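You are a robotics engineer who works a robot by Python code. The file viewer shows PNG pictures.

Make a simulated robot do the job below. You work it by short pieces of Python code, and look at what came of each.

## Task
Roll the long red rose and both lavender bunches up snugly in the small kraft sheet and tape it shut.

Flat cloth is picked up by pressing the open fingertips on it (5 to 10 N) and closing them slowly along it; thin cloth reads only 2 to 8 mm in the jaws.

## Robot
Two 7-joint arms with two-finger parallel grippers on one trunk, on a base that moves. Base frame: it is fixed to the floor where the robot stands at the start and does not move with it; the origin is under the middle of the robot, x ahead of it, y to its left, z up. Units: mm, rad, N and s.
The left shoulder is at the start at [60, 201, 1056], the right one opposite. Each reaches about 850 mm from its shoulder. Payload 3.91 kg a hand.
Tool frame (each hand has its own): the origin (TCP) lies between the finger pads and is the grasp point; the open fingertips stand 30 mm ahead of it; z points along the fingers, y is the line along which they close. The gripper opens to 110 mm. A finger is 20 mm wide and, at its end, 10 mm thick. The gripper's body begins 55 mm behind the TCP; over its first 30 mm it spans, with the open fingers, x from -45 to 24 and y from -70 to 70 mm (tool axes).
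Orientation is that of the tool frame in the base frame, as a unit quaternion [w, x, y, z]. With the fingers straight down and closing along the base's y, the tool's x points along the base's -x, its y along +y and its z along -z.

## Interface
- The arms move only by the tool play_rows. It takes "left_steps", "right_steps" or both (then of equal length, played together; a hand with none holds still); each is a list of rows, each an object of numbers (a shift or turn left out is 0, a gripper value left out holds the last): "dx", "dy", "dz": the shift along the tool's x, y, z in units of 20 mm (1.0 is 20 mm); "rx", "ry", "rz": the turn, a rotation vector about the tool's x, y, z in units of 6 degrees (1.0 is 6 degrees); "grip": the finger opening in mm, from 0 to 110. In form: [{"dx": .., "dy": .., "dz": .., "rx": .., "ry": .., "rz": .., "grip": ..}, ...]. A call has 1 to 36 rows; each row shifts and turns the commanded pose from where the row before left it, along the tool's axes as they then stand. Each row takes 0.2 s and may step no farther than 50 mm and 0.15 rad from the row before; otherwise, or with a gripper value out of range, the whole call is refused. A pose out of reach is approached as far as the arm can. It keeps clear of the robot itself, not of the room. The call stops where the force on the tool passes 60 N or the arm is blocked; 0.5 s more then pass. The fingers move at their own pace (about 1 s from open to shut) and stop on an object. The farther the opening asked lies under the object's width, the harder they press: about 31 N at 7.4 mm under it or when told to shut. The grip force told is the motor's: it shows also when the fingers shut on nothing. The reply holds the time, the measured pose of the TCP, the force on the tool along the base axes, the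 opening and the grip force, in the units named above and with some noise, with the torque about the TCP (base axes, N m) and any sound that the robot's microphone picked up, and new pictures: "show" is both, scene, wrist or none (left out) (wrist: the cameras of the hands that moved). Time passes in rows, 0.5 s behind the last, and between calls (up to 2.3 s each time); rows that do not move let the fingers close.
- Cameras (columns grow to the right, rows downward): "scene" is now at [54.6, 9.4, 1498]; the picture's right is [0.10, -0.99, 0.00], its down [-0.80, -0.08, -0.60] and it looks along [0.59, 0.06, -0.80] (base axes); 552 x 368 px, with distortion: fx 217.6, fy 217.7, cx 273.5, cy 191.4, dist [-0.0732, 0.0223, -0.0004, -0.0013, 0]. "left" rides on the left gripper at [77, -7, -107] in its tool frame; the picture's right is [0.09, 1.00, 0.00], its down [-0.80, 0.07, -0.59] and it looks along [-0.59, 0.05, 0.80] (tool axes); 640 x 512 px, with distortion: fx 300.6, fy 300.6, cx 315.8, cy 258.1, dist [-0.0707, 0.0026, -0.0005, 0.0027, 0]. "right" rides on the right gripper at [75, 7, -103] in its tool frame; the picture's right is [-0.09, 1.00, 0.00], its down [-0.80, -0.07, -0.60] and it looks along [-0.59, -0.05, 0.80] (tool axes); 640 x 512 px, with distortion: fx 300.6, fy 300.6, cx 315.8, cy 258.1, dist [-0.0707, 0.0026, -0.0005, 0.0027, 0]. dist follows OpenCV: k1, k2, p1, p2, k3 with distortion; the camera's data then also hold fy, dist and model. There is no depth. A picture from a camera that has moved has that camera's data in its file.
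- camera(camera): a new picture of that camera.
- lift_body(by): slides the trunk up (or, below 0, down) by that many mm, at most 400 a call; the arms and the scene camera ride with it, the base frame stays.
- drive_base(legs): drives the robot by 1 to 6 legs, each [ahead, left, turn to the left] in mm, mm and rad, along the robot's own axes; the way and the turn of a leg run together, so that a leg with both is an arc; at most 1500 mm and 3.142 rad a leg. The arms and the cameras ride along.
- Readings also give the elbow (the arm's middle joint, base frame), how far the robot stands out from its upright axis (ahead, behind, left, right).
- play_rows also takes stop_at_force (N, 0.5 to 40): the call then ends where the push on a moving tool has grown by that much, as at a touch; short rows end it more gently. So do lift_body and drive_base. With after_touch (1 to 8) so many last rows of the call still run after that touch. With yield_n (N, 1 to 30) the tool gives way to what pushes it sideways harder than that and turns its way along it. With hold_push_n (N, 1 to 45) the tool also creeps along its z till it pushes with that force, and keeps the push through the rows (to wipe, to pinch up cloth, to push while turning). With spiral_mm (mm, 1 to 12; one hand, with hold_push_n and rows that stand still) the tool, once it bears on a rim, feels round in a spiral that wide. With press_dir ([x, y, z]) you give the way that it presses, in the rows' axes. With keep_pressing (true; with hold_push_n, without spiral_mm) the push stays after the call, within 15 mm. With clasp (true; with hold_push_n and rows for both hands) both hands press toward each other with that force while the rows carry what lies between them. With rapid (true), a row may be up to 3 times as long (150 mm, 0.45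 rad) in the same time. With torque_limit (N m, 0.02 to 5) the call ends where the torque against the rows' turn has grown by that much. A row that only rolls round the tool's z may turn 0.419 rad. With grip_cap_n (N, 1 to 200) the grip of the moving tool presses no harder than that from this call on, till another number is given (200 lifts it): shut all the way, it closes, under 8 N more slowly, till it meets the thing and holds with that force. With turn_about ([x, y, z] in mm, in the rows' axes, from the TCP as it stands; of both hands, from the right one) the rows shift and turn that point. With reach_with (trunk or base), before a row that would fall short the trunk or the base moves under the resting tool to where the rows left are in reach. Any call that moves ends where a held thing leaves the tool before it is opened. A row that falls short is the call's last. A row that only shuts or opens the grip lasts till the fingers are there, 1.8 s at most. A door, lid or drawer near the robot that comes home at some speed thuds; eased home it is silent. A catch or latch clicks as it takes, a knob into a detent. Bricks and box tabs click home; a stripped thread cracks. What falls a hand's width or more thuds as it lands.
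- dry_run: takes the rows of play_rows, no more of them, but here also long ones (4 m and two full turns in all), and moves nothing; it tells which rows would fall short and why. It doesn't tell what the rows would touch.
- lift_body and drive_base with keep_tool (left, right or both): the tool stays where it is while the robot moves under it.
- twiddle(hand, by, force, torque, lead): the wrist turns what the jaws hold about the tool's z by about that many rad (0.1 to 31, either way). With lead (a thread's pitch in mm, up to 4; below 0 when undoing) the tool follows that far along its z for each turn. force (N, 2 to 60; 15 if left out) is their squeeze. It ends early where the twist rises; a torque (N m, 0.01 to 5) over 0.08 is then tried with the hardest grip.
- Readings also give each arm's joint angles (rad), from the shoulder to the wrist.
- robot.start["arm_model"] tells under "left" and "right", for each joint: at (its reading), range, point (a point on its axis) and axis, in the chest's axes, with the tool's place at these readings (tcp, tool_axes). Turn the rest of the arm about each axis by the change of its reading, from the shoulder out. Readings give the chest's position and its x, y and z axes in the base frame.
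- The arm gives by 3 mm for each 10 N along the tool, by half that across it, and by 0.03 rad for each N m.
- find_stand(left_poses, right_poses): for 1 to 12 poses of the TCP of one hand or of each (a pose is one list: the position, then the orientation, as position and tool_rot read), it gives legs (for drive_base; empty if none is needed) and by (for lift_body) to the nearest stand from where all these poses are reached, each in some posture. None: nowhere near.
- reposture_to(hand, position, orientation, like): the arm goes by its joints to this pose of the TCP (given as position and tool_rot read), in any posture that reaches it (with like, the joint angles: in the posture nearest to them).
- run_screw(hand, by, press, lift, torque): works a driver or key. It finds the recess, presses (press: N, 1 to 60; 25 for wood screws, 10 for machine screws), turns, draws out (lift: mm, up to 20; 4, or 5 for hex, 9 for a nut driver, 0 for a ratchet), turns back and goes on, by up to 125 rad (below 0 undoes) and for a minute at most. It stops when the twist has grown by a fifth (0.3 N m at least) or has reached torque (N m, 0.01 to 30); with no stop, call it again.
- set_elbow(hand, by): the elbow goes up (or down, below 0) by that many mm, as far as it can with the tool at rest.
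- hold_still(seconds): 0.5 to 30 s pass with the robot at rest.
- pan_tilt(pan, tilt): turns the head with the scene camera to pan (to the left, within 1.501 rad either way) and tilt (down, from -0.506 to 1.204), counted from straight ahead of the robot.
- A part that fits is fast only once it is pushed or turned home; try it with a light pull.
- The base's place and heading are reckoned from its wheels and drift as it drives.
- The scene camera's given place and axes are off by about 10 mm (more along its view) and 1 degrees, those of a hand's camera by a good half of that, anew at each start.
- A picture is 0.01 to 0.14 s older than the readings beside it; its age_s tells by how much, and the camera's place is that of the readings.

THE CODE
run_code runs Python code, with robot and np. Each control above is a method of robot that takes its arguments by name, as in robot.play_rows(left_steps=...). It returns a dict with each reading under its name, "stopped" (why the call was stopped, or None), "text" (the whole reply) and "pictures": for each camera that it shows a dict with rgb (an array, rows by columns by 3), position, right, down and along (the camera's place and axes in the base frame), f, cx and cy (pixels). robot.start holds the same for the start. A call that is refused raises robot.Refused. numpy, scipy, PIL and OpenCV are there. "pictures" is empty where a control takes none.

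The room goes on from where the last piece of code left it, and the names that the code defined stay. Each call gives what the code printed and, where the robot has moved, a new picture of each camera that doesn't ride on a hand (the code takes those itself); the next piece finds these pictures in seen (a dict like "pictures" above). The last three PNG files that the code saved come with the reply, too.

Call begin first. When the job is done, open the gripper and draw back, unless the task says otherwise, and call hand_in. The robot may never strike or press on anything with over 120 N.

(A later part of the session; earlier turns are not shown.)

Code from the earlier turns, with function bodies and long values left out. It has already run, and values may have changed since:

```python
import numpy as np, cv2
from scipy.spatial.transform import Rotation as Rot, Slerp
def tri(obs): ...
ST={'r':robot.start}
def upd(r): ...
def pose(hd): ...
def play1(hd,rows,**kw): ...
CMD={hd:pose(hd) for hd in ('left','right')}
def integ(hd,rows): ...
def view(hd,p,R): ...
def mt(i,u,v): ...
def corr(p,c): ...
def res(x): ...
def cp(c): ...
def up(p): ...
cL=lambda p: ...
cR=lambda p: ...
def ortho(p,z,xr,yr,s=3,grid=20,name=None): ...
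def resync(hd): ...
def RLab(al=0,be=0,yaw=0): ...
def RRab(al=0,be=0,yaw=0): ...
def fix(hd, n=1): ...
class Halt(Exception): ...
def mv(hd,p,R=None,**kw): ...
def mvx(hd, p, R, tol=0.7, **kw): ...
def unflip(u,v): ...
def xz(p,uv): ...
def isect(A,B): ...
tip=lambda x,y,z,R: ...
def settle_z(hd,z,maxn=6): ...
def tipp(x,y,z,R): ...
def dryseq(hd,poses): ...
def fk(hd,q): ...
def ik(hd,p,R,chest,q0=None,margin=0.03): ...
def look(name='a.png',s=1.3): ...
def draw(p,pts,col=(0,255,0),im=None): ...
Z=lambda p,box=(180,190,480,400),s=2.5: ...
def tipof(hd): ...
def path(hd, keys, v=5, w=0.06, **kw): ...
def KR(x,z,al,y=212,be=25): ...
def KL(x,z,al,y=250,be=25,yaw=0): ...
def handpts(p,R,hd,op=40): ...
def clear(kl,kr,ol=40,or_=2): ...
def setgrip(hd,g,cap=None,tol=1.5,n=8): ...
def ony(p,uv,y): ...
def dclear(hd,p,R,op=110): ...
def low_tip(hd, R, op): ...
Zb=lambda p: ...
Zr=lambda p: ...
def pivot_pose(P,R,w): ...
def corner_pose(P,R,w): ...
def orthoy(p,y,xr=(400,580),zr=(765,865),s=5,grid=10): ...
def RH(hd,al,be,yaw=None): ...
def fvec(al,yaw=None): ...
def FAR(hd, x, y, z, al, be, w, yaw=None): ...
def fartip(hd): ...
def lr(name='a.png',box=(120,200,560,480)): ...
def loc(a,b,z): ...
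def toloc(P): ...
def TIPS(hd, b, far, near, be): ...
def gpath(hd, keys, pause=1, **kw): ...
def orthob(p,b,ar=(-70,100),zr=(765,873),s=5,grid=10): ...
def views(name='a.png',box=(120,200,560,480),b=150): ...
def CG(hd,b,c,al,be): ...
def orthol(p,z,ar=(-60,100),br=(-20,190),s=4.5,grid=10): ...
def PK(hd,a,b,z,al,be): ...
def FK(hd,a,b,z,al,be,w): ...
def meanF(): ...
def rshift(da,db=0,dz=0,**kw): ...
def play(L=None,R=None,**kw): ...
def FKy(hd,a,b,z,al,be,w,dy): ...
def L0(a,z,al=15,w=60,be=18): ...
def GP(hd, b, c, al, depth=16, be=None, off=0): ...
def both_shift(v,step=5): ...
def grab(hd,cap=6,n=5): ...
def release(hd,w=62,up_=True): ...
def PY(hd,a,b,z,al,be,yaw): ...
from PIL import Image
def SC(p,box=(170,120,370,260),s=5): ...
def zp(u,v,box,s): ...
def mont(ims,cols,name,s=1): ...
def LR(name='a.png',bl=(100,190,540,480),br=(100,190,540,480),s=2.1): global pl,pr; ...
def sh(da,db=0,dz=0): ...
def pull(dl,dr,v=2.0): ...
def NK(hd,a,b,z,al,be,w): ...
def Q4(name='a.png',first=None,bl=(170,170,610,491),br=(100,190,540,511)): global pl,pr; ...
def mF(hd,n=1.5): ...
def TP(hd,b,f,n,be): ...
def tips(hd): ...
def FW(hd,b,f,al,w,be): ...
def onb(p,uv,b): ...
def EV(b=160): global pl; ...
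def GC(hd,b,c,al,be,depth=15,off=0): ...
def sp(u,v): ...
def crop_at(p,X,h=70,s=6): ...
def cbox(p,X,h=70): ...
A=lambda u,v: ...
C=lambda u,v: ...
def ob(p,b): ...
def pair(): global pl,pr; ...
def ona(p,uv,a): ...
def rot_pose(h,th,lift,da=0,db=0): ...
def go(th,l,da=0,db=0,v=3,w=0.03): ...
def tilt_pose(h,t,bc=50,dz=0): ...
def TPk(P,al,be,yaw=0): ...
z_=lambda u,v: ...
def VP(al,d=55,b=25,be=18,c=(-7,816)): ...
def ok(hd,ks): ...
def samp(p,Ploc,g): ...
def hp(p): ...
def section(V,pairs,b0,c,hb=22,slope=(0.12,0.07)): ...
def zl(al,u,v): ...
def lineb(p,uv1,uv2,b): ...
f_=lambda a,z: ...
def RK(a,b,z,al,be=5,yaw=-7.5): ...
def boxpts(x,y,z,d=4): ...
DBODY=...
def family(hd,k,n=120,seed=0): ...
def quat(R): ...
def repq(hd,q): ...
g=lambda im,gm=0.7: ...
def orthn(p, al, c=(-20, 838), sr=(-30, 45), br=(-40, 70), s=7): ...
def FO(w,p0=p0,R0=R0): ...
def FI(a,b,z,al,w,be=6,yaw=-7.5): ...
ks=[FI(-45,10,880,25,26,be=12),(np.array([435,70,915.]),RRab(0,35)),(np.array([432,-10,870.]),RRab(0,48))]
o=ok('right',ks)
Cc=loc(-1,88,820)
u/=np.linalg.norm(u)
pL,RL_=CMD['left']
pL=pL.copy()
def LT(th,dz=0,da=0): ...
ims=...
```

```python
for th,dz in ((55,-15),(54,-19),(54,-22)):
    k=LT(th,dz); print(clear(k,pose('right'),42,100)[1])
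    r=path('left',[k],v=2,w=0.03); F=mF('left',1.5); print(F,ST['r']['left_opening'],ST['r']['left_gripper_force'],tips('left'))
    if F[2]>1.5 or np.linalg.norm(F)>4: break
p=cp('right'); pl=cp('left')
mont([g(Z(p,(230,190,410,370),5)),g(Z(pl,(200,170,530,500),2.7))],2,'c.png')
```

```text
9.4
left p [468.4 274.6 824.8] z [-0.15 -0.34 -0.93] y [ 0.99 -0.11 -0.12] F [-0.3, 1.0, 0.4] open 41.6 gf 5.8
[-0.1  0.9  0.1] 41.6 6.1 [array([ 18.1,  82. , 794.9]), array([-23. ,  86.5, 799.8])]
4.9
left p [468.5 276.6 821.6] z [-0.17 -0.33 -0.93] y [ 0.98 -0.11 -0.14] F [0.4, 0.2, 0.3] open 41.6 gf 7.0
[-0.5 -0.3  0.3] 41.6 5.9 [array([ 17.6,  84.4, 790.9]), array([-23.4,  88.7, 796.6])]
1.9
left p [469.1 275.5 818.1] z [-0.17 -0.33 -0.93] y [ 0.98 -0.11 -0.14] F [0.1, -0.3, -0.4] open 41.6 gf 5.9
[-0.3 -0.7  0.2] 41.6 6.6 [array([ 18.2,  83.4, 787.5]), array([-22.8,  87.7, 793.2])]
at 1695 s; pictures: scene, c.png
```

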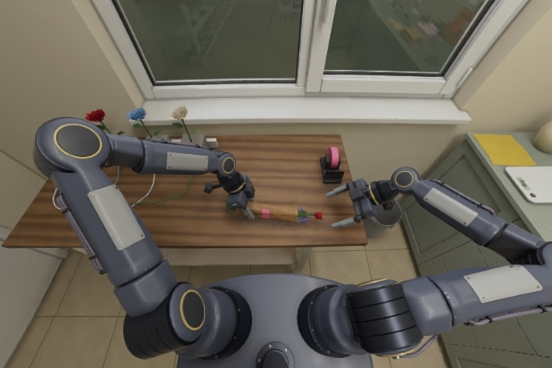

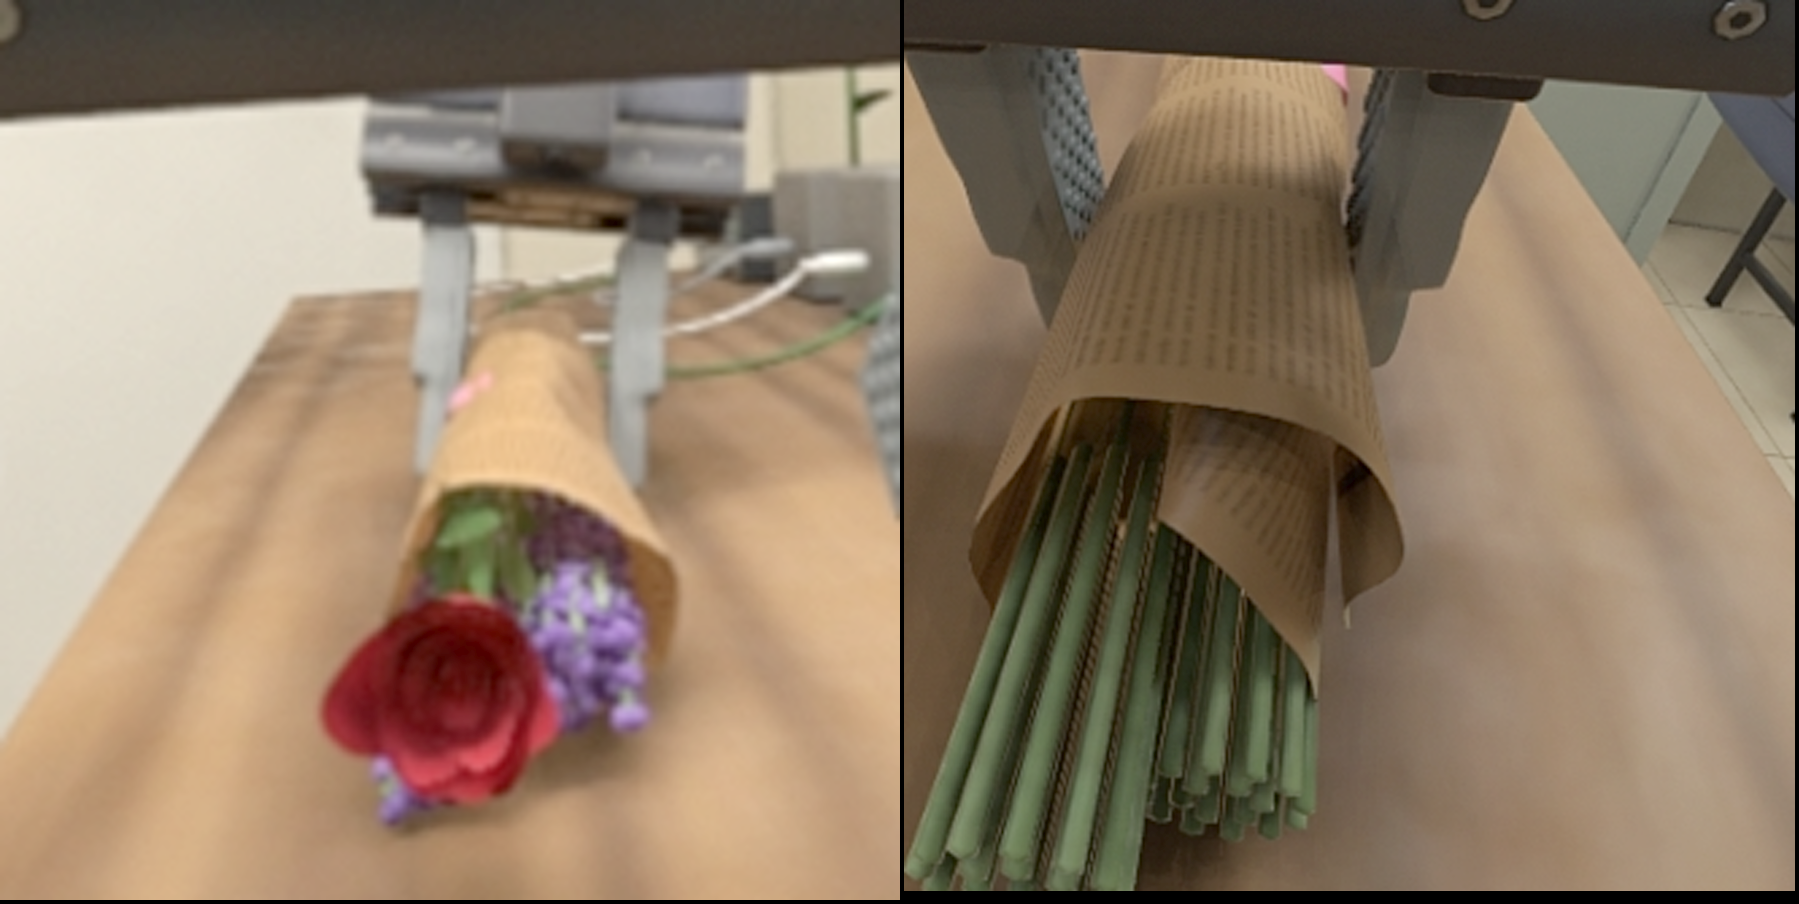

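```python
k=LT(58,-24); print(clear(k,pose('right'),42,100)[1])
r=path('left',[k],v=2,w=0.03); F=mF('left',1.5); print(F,tips('left'))
ks=[(np.array([435,70,915.]),RRab(0,35)),RK(-35,10,865,25,22),RK(-55,15,835,50,20)]
o=ok('right',ks); print(o,[clear(pose('left'),k,42,70) for k in ks])
if o=='OK':
    setgrip('right',70); path('right',ks[:2],v=10,w=0.08); robot.hold_still(seconds=0.5); W1=cp('right')
    path('right',ks[2:],v=8,w=0.08); robot.hold_still(seconds=0.5); W2=cp('right')
    mont([g(Z(W1,(210,190,450,500),3)),g(Z(W2,(210,190,450,500),3))],2,'c.png')
    print(ST['r']['right_joint angles'])
```

```text
2.1
left p [468.2 275.2 817.7] z [-0.11 -0.34 -0.93] y [ 0.99 -0.12 -0.08] F [-0.4, -0.3, 3.1] open 41.5 gf 6.8
[-1.7 -1.5  1.8] [array([ 19.3,  82.9, 788.1]), array([-21.9,  87.3, 791.3])]
OK [(155.1, 3.9, 104.7), (57.2, 3.9, 62.6), (56.3, 3.9, 18.3)]
right open 69.4 gf 0.1
right p [417.1 180.5 891.1] z [ 0.43  0.32 -0.84] y [-0.9   0.11 -0.42] F [0.2, -0.3, 0.7] open 69.4 gf 0.0
right p [388.6 187.7 853.9] z [ 0.76  0.25 -0.6 ] y [-0.64  0.08 -0.77] F [-0.1, 0.3, -0.8] open 69.4 gf 0.2
[-0.248, 1.035, 0.567, 2.587, -2.443, 1.456, 1.234]
at 1708 s; pictures: scene, c.png
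```

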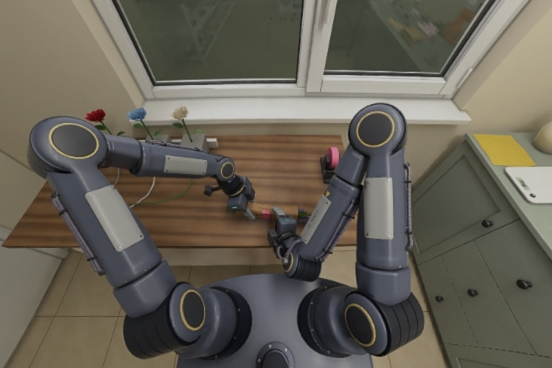

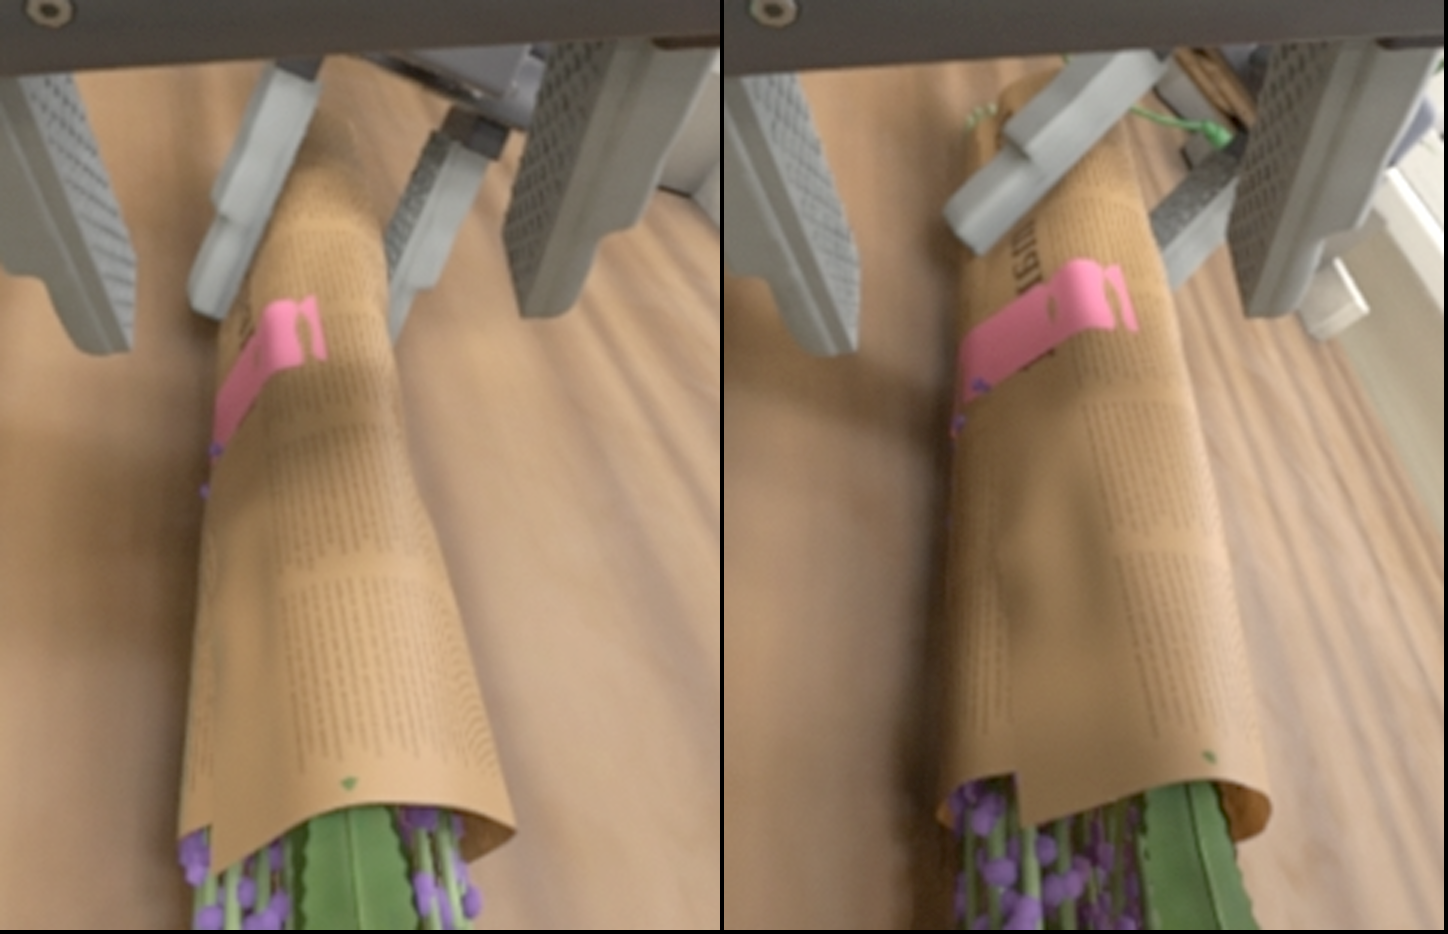

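```python
bW=(210,190,450,500)
w1=lambda u,v: zp(u,v,bW,3); w2=lambda u,v: zp(u-724,v,bW,3)
for nm,a_,b_ in (('end far',(316,296),(1119,266)),('end near',(326,360),(1137,329)),('bud',(216,450),(981,386)),('flap corner',(215,875),(1023,826)),('leaf',(349,783),(1210,757))):
    X,e=tri([(W1,w1(*a_)),(W2,w2(*b_))]); print(nm,toloc(X),e)
img=np.full((800,900,3),255,'u1')
for a in range(-50,50,10): cv2.line(img,f_(a,776),f_(a,865),(220,220,220),1); cv2.putText(img,str(a),(f_(a,0)[0],12),0,0.45,(0,0,0),1)
for z in range(780,865,10): cv2.line(img,f_(-50,z),f_(50,z),(220,220,220),1); cv2.putText(img,str(z),(0,f_(0,z)[1]),0,0.45,(0,0,0),1)
for P_,f,q1,q2,col in ((W1,w1,(216,400),(212,450),(0,0,255)),(W1,w1,(389,340),(397,420),(0,160,0)),(W2,w2,(957,360),(953,430),(0,0,255)),(W2,w2,(1170,295),(1182,360),(0,160,0))):
    n0,n2,c=lineb(P_,f(*q1),f(*q2),36); cv2.line(img,f_((c-n2*770)/n0,770),f_((c-n2*870)/n0,870),col,1)
for q in ((326,360),(300,362),(270,372),(245,405),(222,440)): 
    X=onb(W1,w1(*q),24); print(X); cv2.circle(img,f_(X[0],X[2]),4,(255,0,128),-1)
Image.fromarray(img).save('c.png')
```

```text
end far [-11.8  57.  830.2] [0.5, 0.5]
end near [-14.1  32.8 831. ] [0.9, 0.9]
bud [-28.9  33.  794.4] [0.5, 0.5]
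flap corner [-40.2 -63.3 801.6] [0.7, 0.7]
leaf [-27.7 -61.  829.2] [0.6, 0.6]
[-18.5  24.  837.7]
[-24.1  24.  835.8]
[-29.6  24.  831.4]
[-31.4  24.  820.1]
[-32.6  24.  807.6]
at 1708 s; pictures: c.png
```

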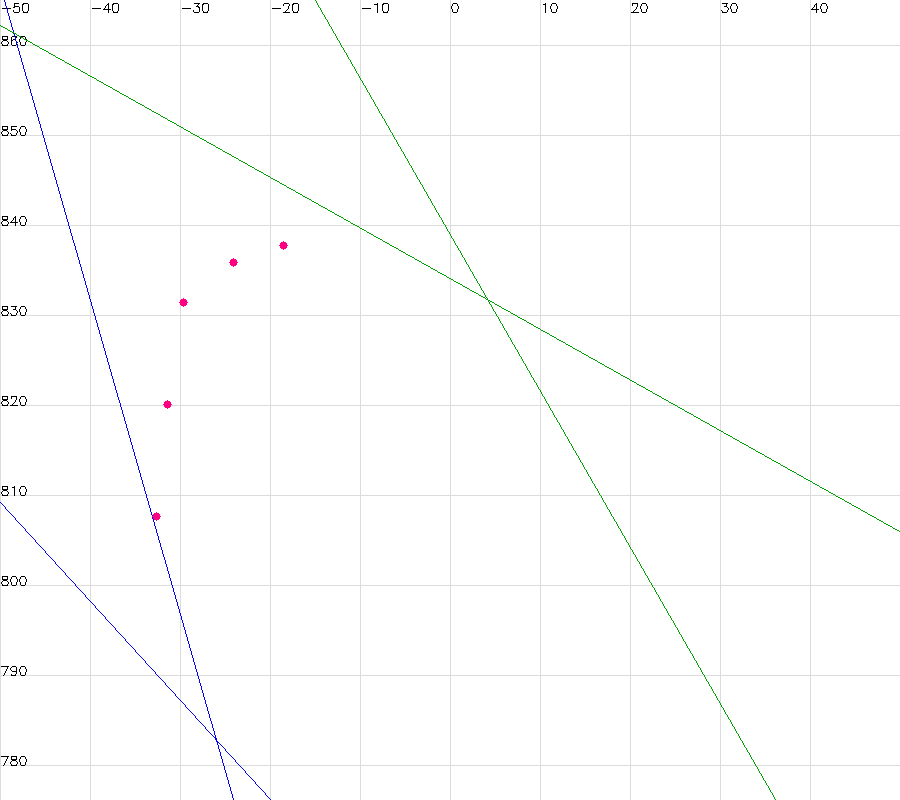

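```python
ks=[RK(-35,10,870,25,22),RK(-8,30,860,0,22),RK(-6.5,44,789,0,22)]
o=ok('right',ks); print(o,[clear(pose('left'),k,42,70) for k in ks])
if o=='OK' and min(clear(pose('left'),k,42,70)[0] for k in ks)>10:
    path('right',ks[:2],v=8,w=0.08)
    r=path('right',ks[2:],v=5,stop_at_force=4); print(r['stopped'],tips('right'))
    p=cp('right'); mont([g(Z(p,(190,190,450,450),3.5))],2,'c.png')
```

```text
OK [(57.6, 3.8, 67.6), (39.2, 3.8, 76.3), (19.3, 3.8, 5.3)]
right p [456.6 198.8 886.1] z [ 0.05  0.37 -0.93] y [-0.99  0.13  0.  ] F [-0.5, 0.4, -0.2] open 69.4 gf 0.0
right p [457.1 212.8 817.2] z [ 0.05  0.37 -0.93] y [-0.99  0.13  0.  ] F [0.2, 0.0, 0.5] open 69.4 gf 0.0
None [array([ 27.1,  39.7, 789.4]), array([-41.8,  48.1, 789.5])]
at 1715 s; pictures: scene, c.png
```

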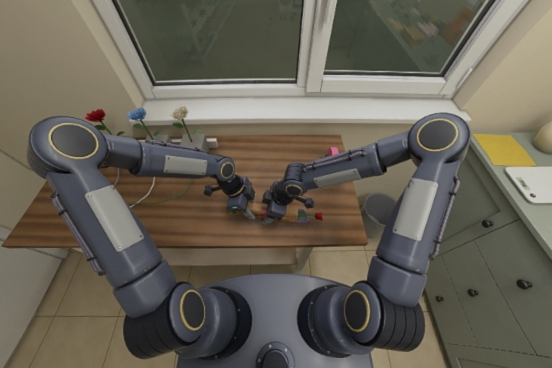

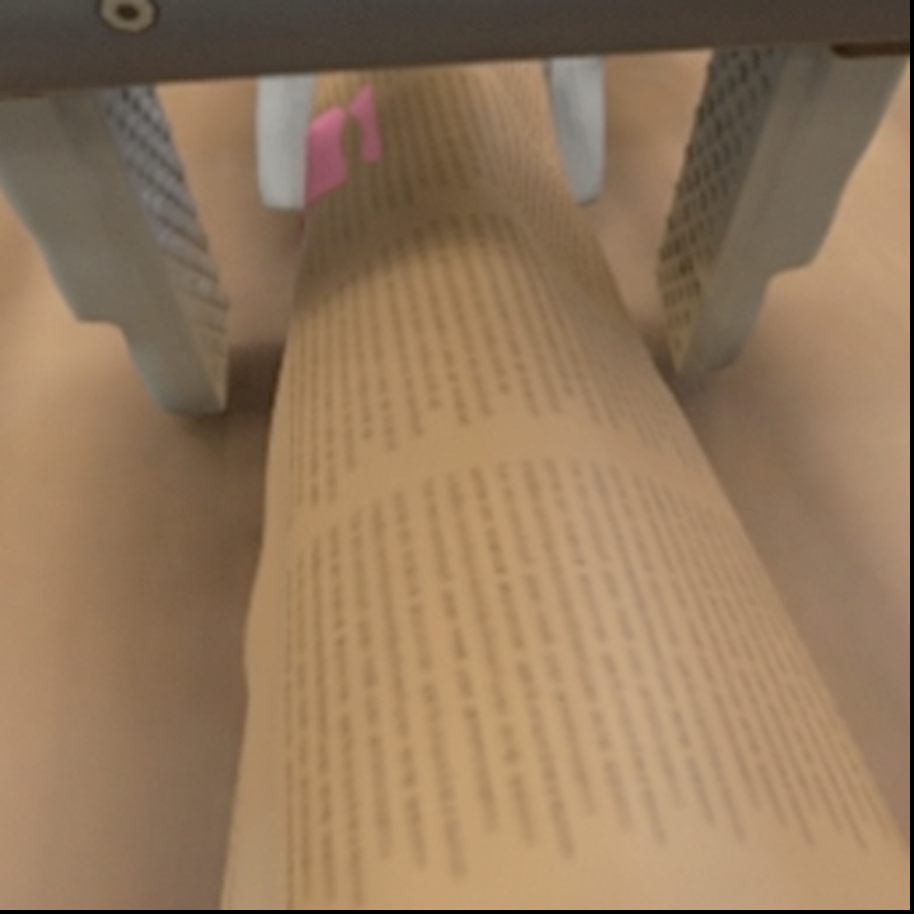

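```python
path('right',[RK(-4,44.5,789,0,22)],v=2)
for w_ in (60,54,49,44,38):
    r=play1('right',[{'grip':w_},{},{},{}],grip_cap_n=5); print(w_,r['right_opening'],r['right_gripper_force'],r['right_contact_force'],r['left_opening'],r['left_gripper_force'])
    if r['right_gripper_force']>3.5: break
print(mF('right',2),ST['r']['right_opening'],ST['r']['right_gripper_force'])
p=cp('right'); pl=cp('left'); mont([g(Z(p,(190,190,450,450),3.5)),g(Z(pl,(200,170,530,500),2.7))],2,'c.png')
```

```text
right p [460.2 213.  817. ] z [ 0.05  0.37 -0.93] y [-0.99  0.13  0.  ] F [-0.6, 0.0, 0.1] open 69.4 gf 0.1
60 60.8 0.2 [0.3, 0.6, 0.2] 41.4 5.8
54 53.6 0.1 [0.1, 0.1, -0.6] 41.4 6.9
49 49.8 0.6 [-0.2, 1.4, 0.2] 41.4 6.3
44 57.1 0.1 [-0.5, -0.4, -0.7] 41.4 9.8
38 43.8 5.1 [-2.3, 0.2, 2.7] 41.0 8.5
[-2.4 -0.5  1.3] 43.8 5.2
at 1727 s; pictures: scene, c.png
```

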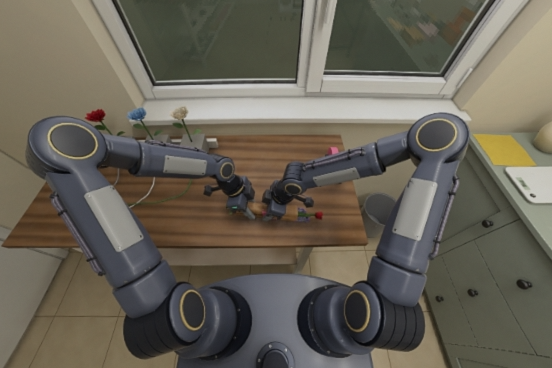

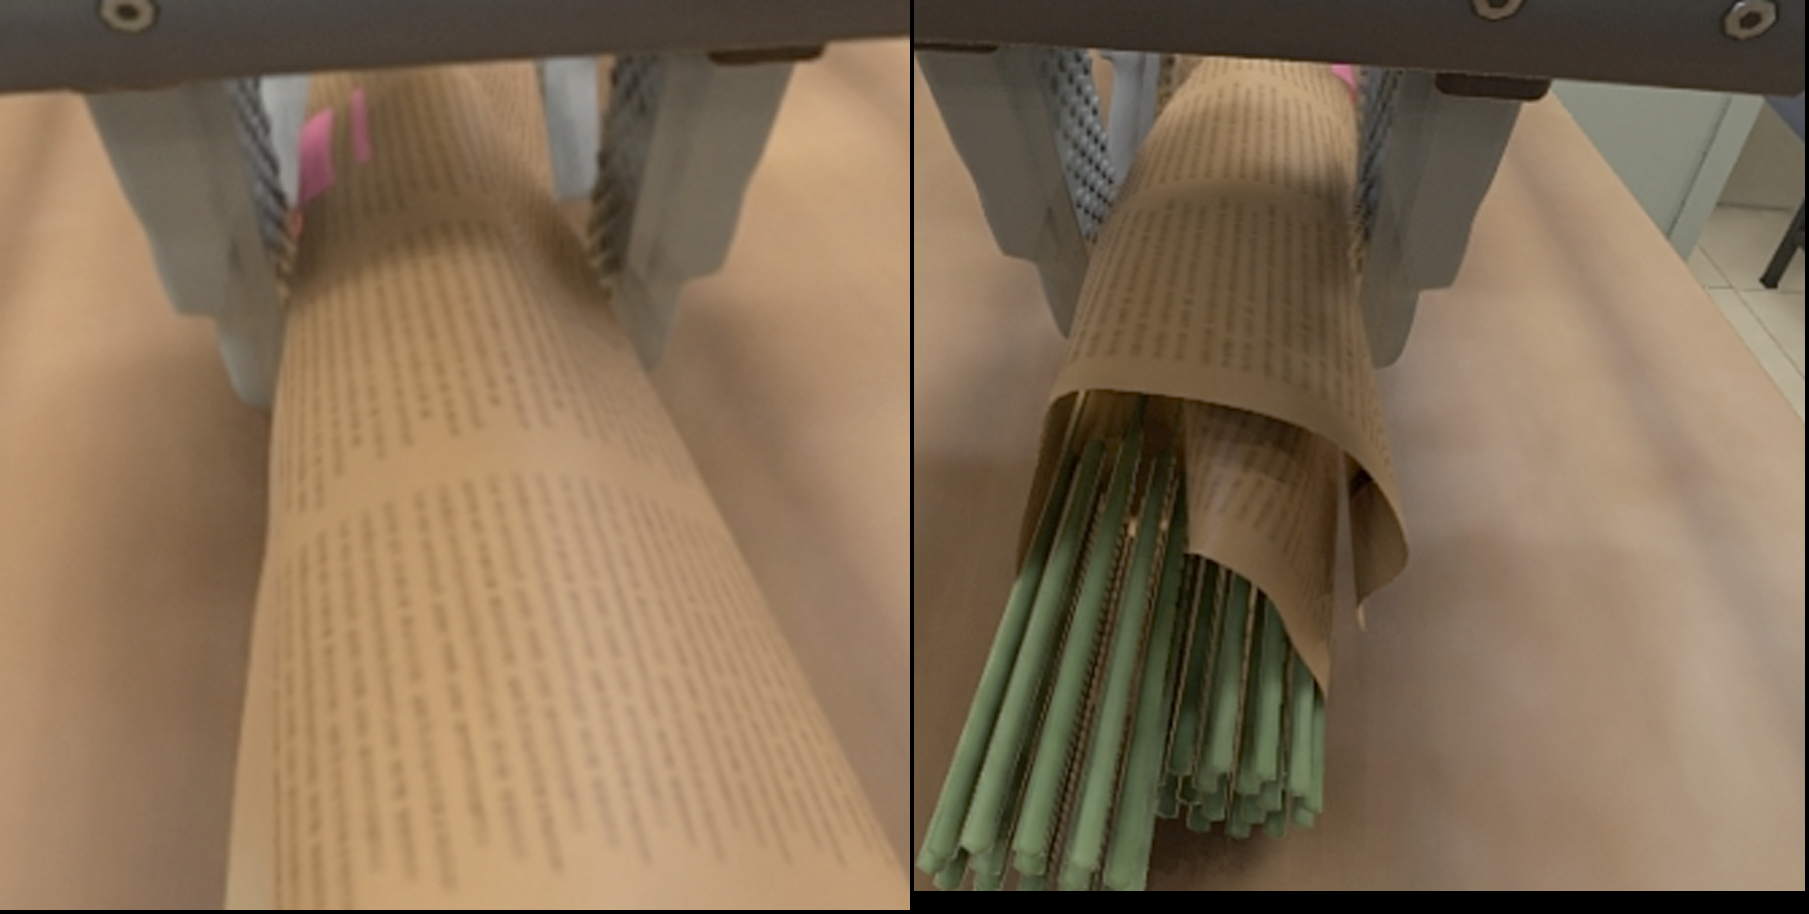

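```python
setgrip('right',68)
path('right',[RK(-5,36,830,0,22),RK(-8,25,865,0,22),RK(-35,10,865,25,22),RK(-55,15,838,48,20)],v=6,w=0.08); robot.hold_still(seconds=0.5); W3=cp('right')
for w_ in (47,53,62):
    r=play1('left',[{'grip':w_},{},{},{}]); print(r['left_opening'],r['left_contact_force'])
robot.hold_still(seconds=1); W4=cp('right'); pl=cp('left')
mont([g(Z(W3,(210,190,450,500),2.6)),g(Z(W4,(210,190,450,500),2.6)),g(Z(pl,(200,170,530,500),1.8))],3,'c.png')
```

```text
right open 67.9 gf 0.1
right p [388.1 188.6 855.5] z [ 0.73  0.25 -0.63] y [-0.67  0.09 -0.74] F [1.1, -0.2, 0.2] open 67.9 gf 0.0
46.9 [0.1, 0.0, 0.1]
53.4 [0.0, 0.7, 0.8]
62.2 [-0.7, -0.4, -0.8]
at 1743 s; pictures: scene, c.png
```

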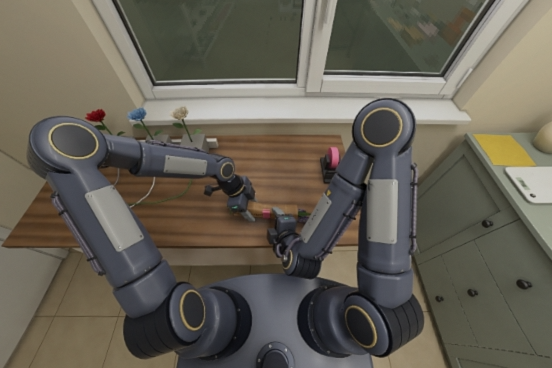

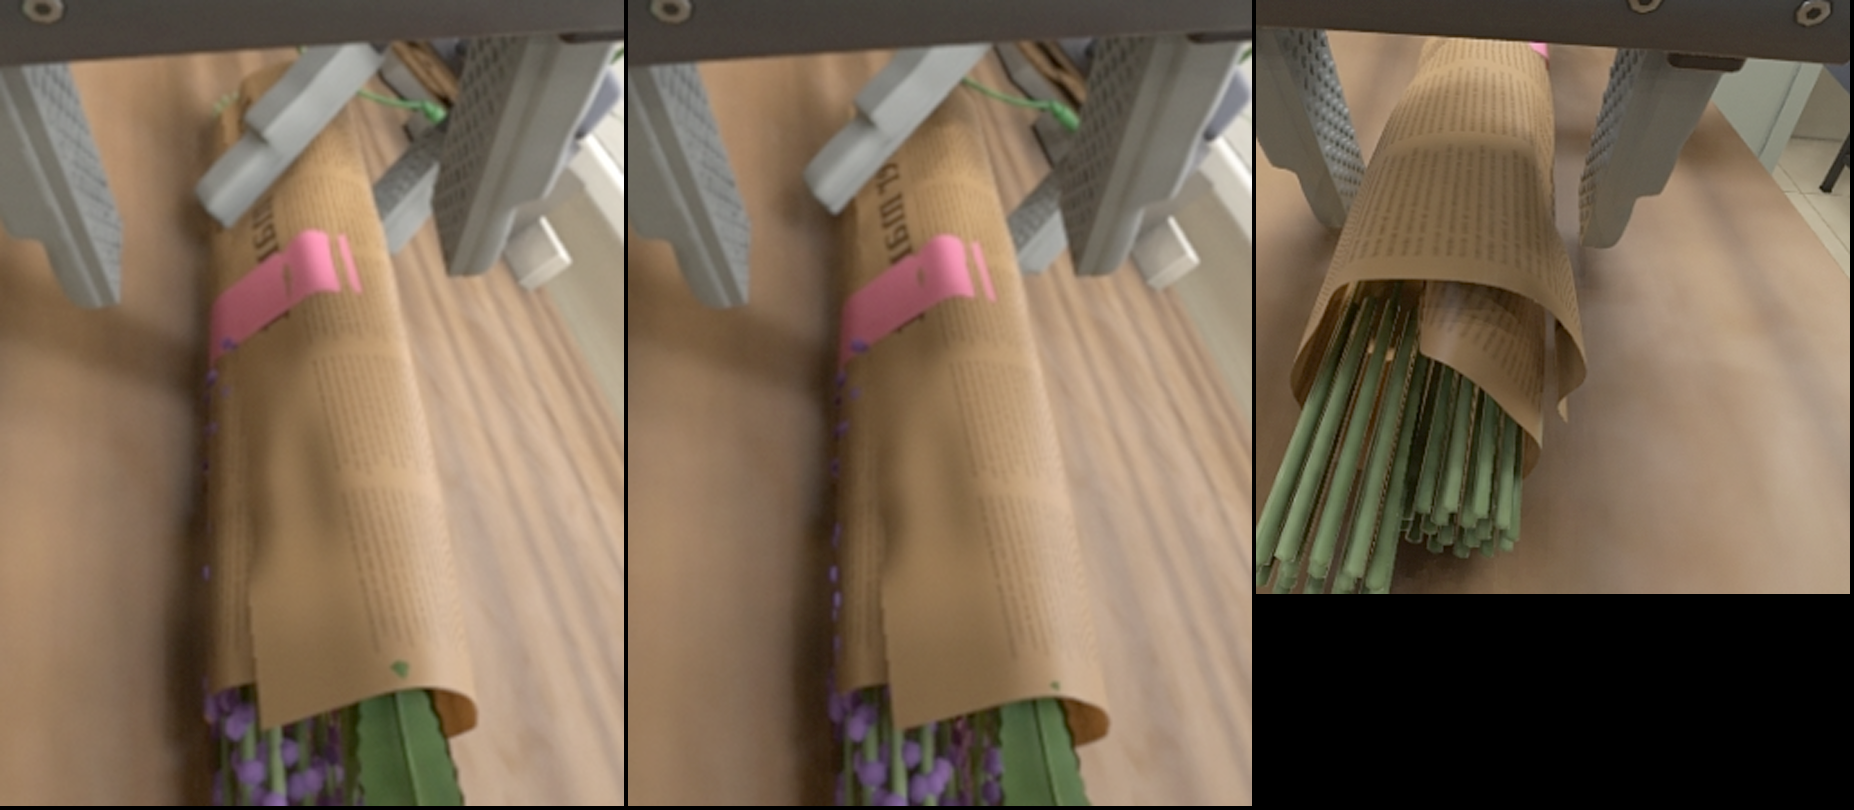

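```python
pL,RL_=CMD['left']; pL=pL.copy()
path('left',[(pL+sh(2,0,3),RL_)],v=2); setgrip('left',80)
ks=[(pL+sh(2,5,60),RL_),(pL+sh(0,60,100),RL_)]
print(ok('left',ks),[clear(k,pose('right'),80,68) for k in ks])
r=path('left',ks[:1],v=5,stop_at_force=4); print(r['stopped'])
if not r['stopped']: path('left',ks[1:],v=10)
robot.hold_still(seconds=1); W5=cp('right')
upd(robot.hold_still(seconds=20)); W6=cp('right'); pl=cp('left')
mont([g(Z(W5,(210,190,450,500),2.6)),g(Z(W6,(210,190,450,500),2.6)),g(Z(pl,(200,190,440,500),2.6))],3,'c.png')
```

```text
left p [471.  274.7 821. ] z [-0.1  -0.34 -0.93] y [ 0.99 -0.11 -0.07] F [0.5, -0.3, 0.4] open 62.2 gf 0.1
left open 80.2 gf 0.2
OK [(58.3, 60.7, 21.9), (117.4, 100.7, 21.9)]
left p [470.1 280.9 879.8] z [-0.1  -0.34 -0.93] y [ 0.99 -0.11 -0.07] F [0.0, -1.2, -0.3] open 80.2 gf 0.0
None
left p [467.9 335.4 918.7] z [-0.1  -0.35 -0.93] y [ 0.99 -0.11 -0.07] F [-0.7, 0.1, 0.5] open 80.2 gf 0.0
at 1771 s; pictures: scene, c.png
```

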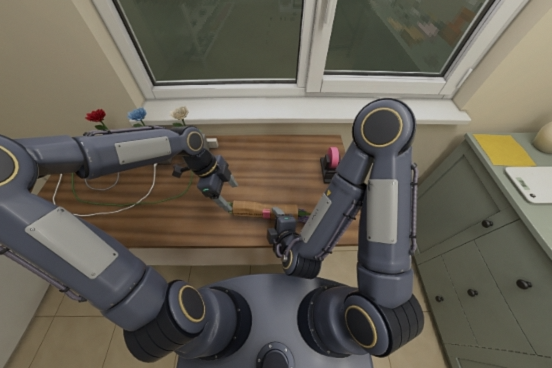

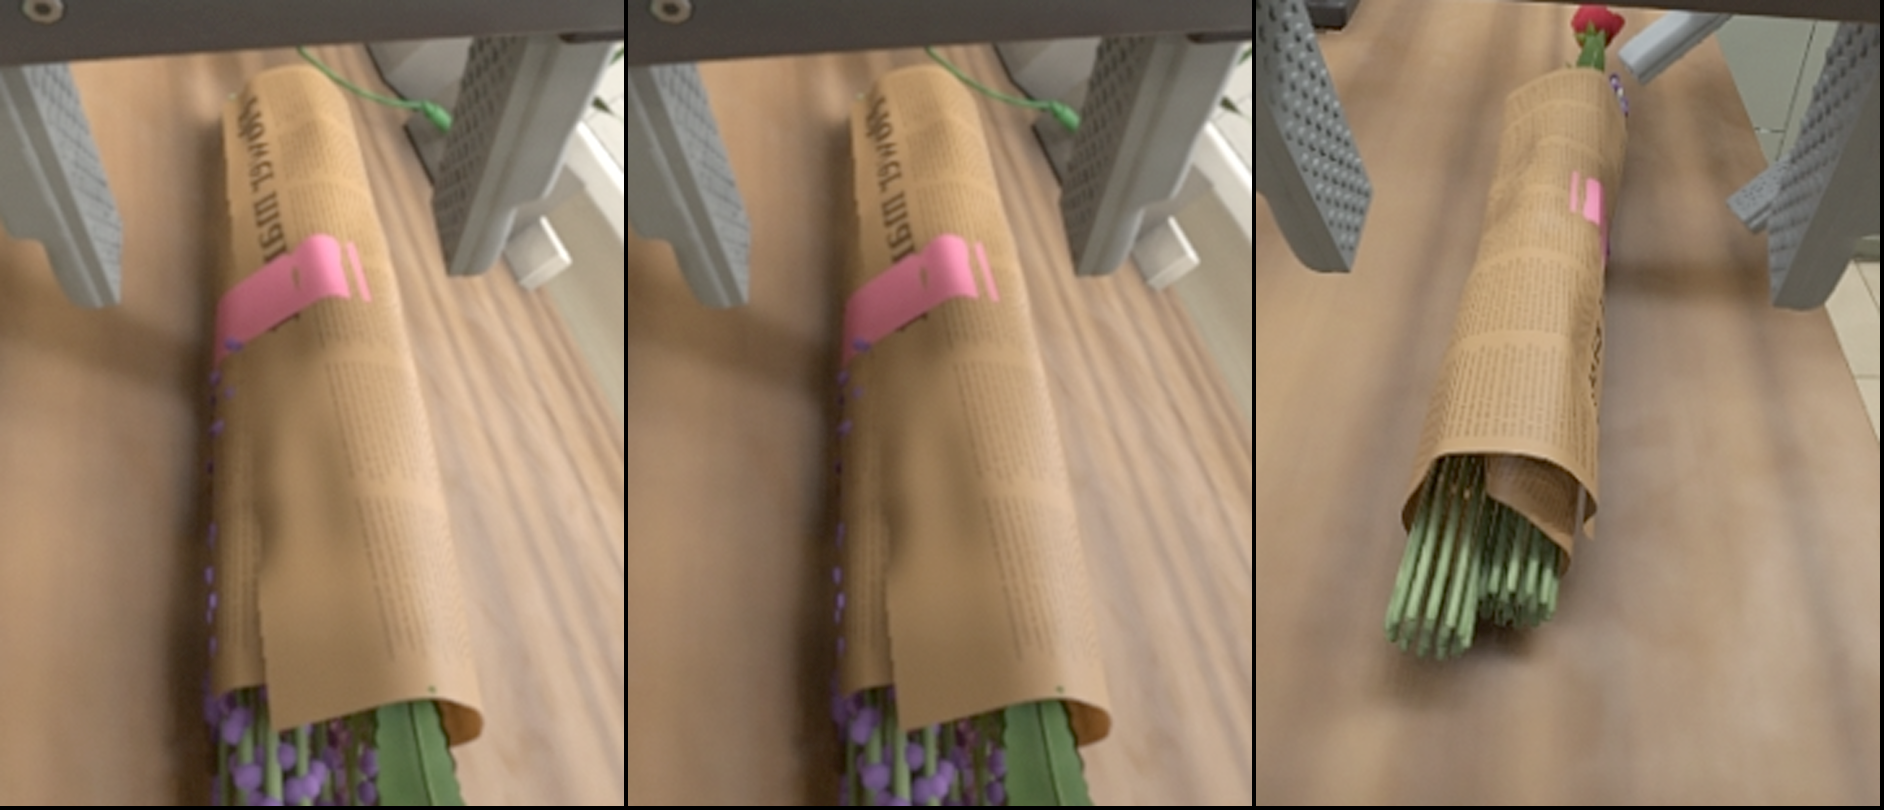

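```python
ks=[RK(-35,10,870,25,22),RK(-10,60,900,0,10)]
print(ok('right',ks),[clear(pose('left'),k,80,100) for k in ks])
path('right',ks[:1],v=8,w=0.08); setgrip('right',105); path('right',ks[1:],v=10,w=0.08); robot.hold_still(seconds=0.5); X1=cp('right')
ks=[(np.array([435,70,915.]),RRab(0,35)),(np.array([445,-15,858.]),RRab(0,52))]
o=ok('right',ks); print(o,[dclear('right',*k,110) for k in ks],[clear(pose('left'),k,80,110) for k in ks])
if o=='OK': path('right',ks,v=10,w=0.08)
robot.hold_still(seconds=0.5); X2=cp('right')
mont([g(orthol(X1,805,(-80,50),(-170,210),4.6),0.8)],1,'b.png')
mont([g(Z(X2,(250,210,390,350),6.4)),g(Z(cp('left'),(230,300,370,460),5.6))],2,'c.png')
```

```text
OK [(116.7, 104.1, 61.2), (43.4, 104.1, 118.3)]
right p [416.4 179.8 894.7] z [ 0.44  0.32 -0.84] y [-0.9   0.12 -0.42] F [-0.8, -0.6, -0.8] open 67.9 gf 0.0
right open 104.8 gf 0.1
right p [454.  235.1 929.1] z [ 0.02  0.17 -0.99] y [-0.99  0.13  0.  ] F [0.9, -0.4, 0.2] open 104.8 gf 0.1
OK [111.0, 61.9] [(215.6, 104.1, 104.7), (298.9, 104.1, 51.7)]
right p [443.6 -14.9 857.9] z [-0.    0.79 -0.61] y [-1. -0.  0.] F [0.6, -0.2, 0.2] open 104.8 gf 0.1
at 1783 s; pictures: scene, b.png, c.png
```

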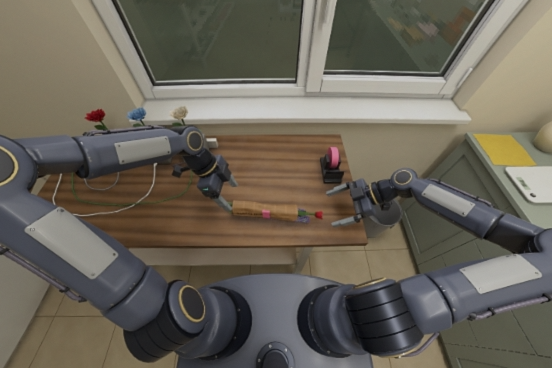

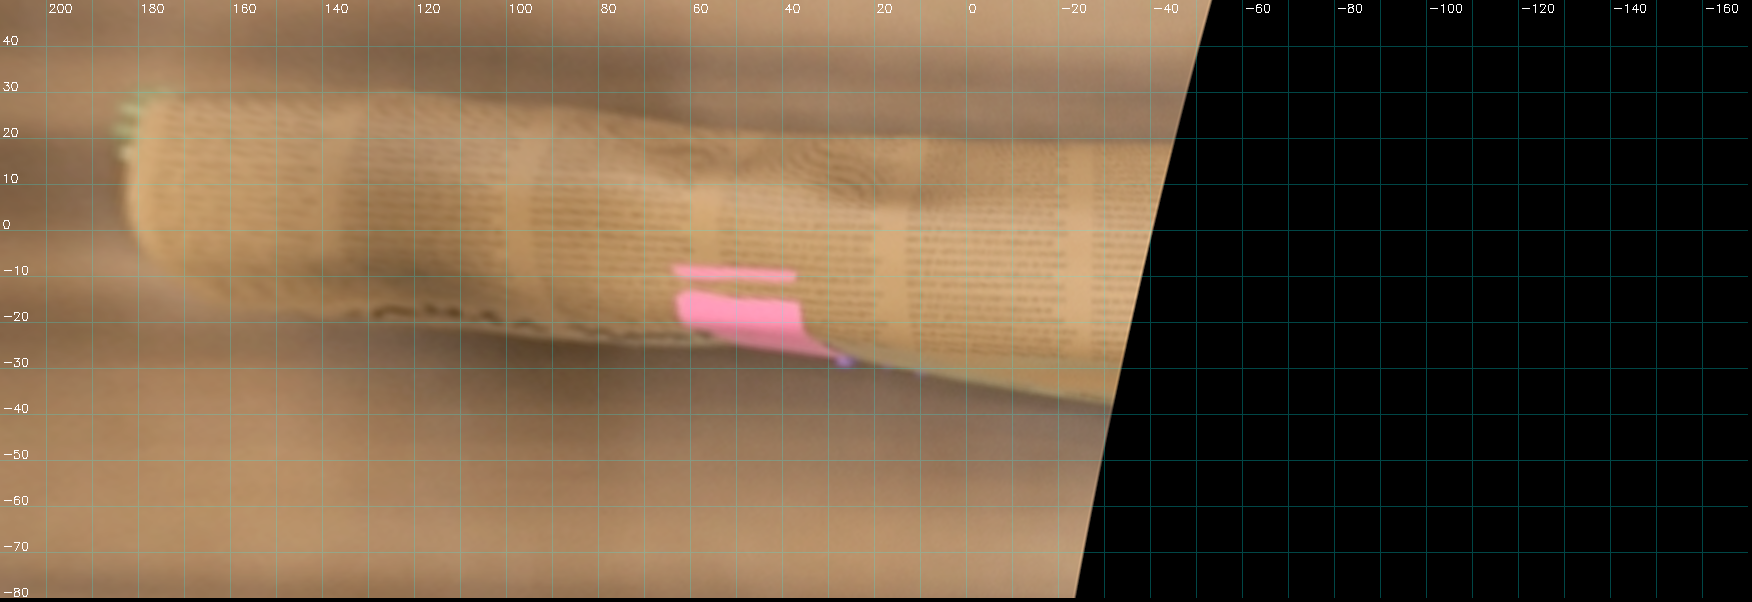

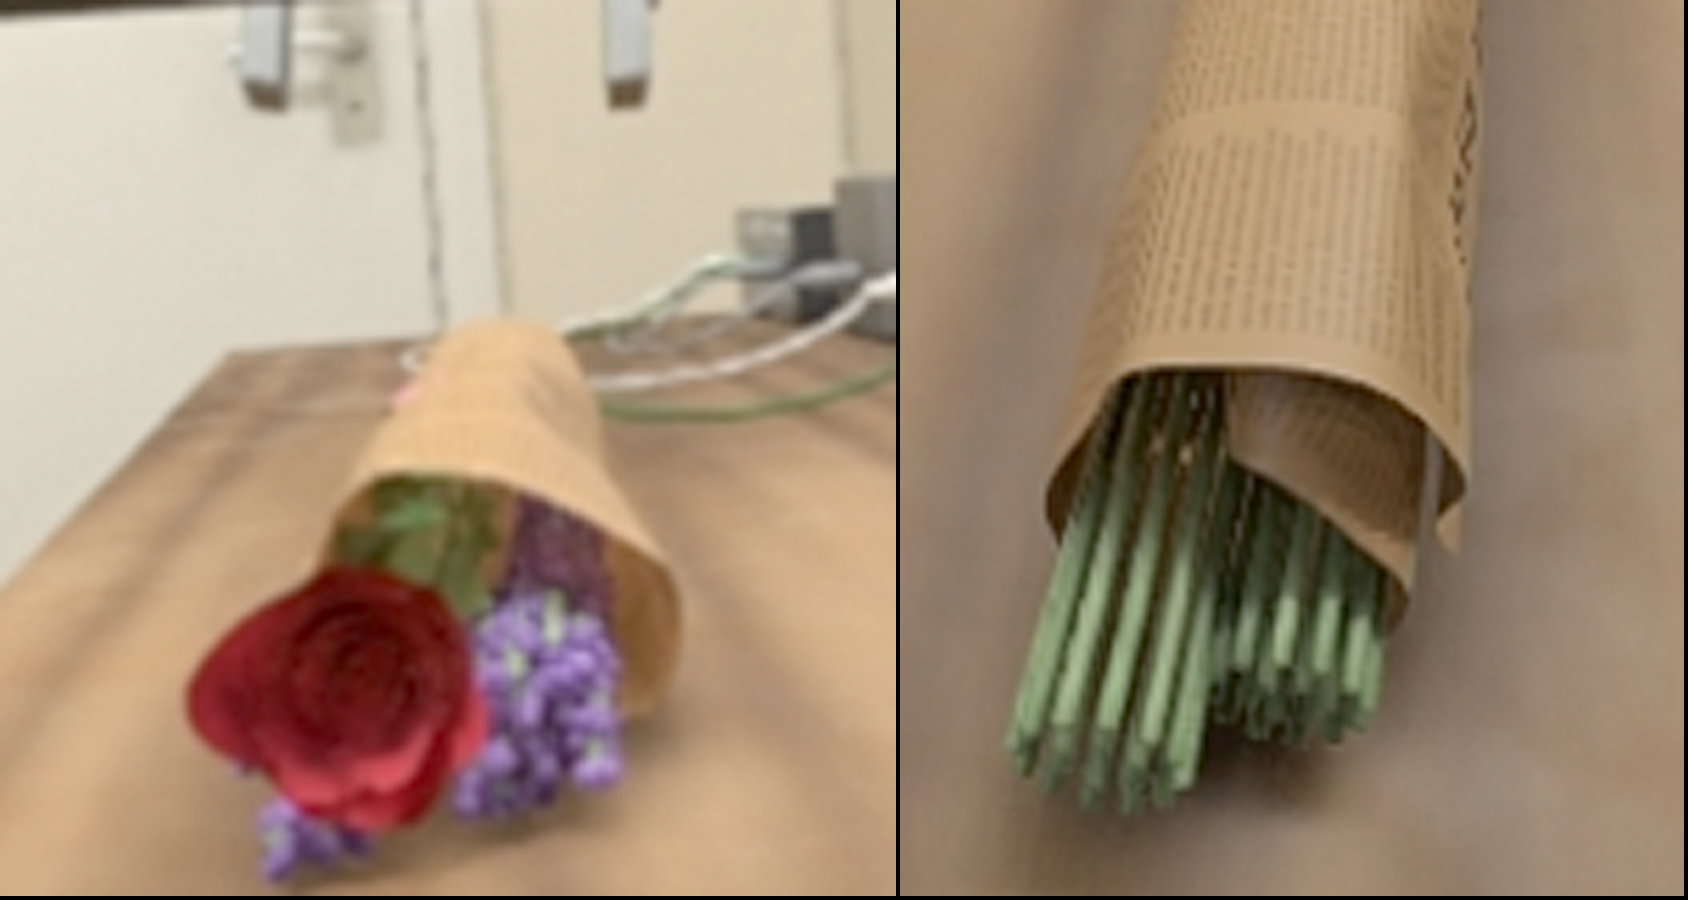

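```python
kr=[(np.array([435,-40,940.]),RRab(0,40)),(np.array([430,-70,1010.]),RRab(0,25))]
pL,RL_=CMD['left']; kl_=[(pL+np.array([-25,40,100.]),RL_)]
o1,o2=ok('right',kr),ok('left',kl_); print(o1,o2,[dclear('right',*k,110) for k in kr])
if o1=='OK': path('right',kr,v=12,w=0.08)
if o2=='OK': path('left',kl_,v=12,w=0.08)
upd(robot.hold_still(seconds=10))
ps=cp('scene'); s0=robot.start['pictures']['scene']
mont([s0['rgb'],ps['rgb']],2,'b.png',1.7)
mont([cv2.resize(ps['rgb'][130:250,200:380],None,fx=7,fy=7,interpolation=cv2.INTER_CUBIC)],1,'c.png')
print(ST['r']['left_opening'],ST['r']['right_opening'],ST['r']['left_position'],ST['r']['right_position'])
```

```text
OK OK [94.9, 144.1]
right p [ 429.7  -69.  1007.5] z [-0.    0.42 -0.91] y [-1. -0.  0.] F [-0.8, -0.4, 0.3] open 104.8 gf 0.0
!! off command left [-5.5 -1.9  1.9]
left p [ 440.   375.5 1017.8] z [-0.1  -0.34 -0.93] y [ 0.99 -0.11 -0.07] F [-0.2, -0.6, -0.8] open 80.2 gf 0.0
80.2 104.8 [439.9, 375.9, 1017.4] [430.0, -69.3, 1007.7]
at 1800 s; pictures: scene, b.png, c.png
```

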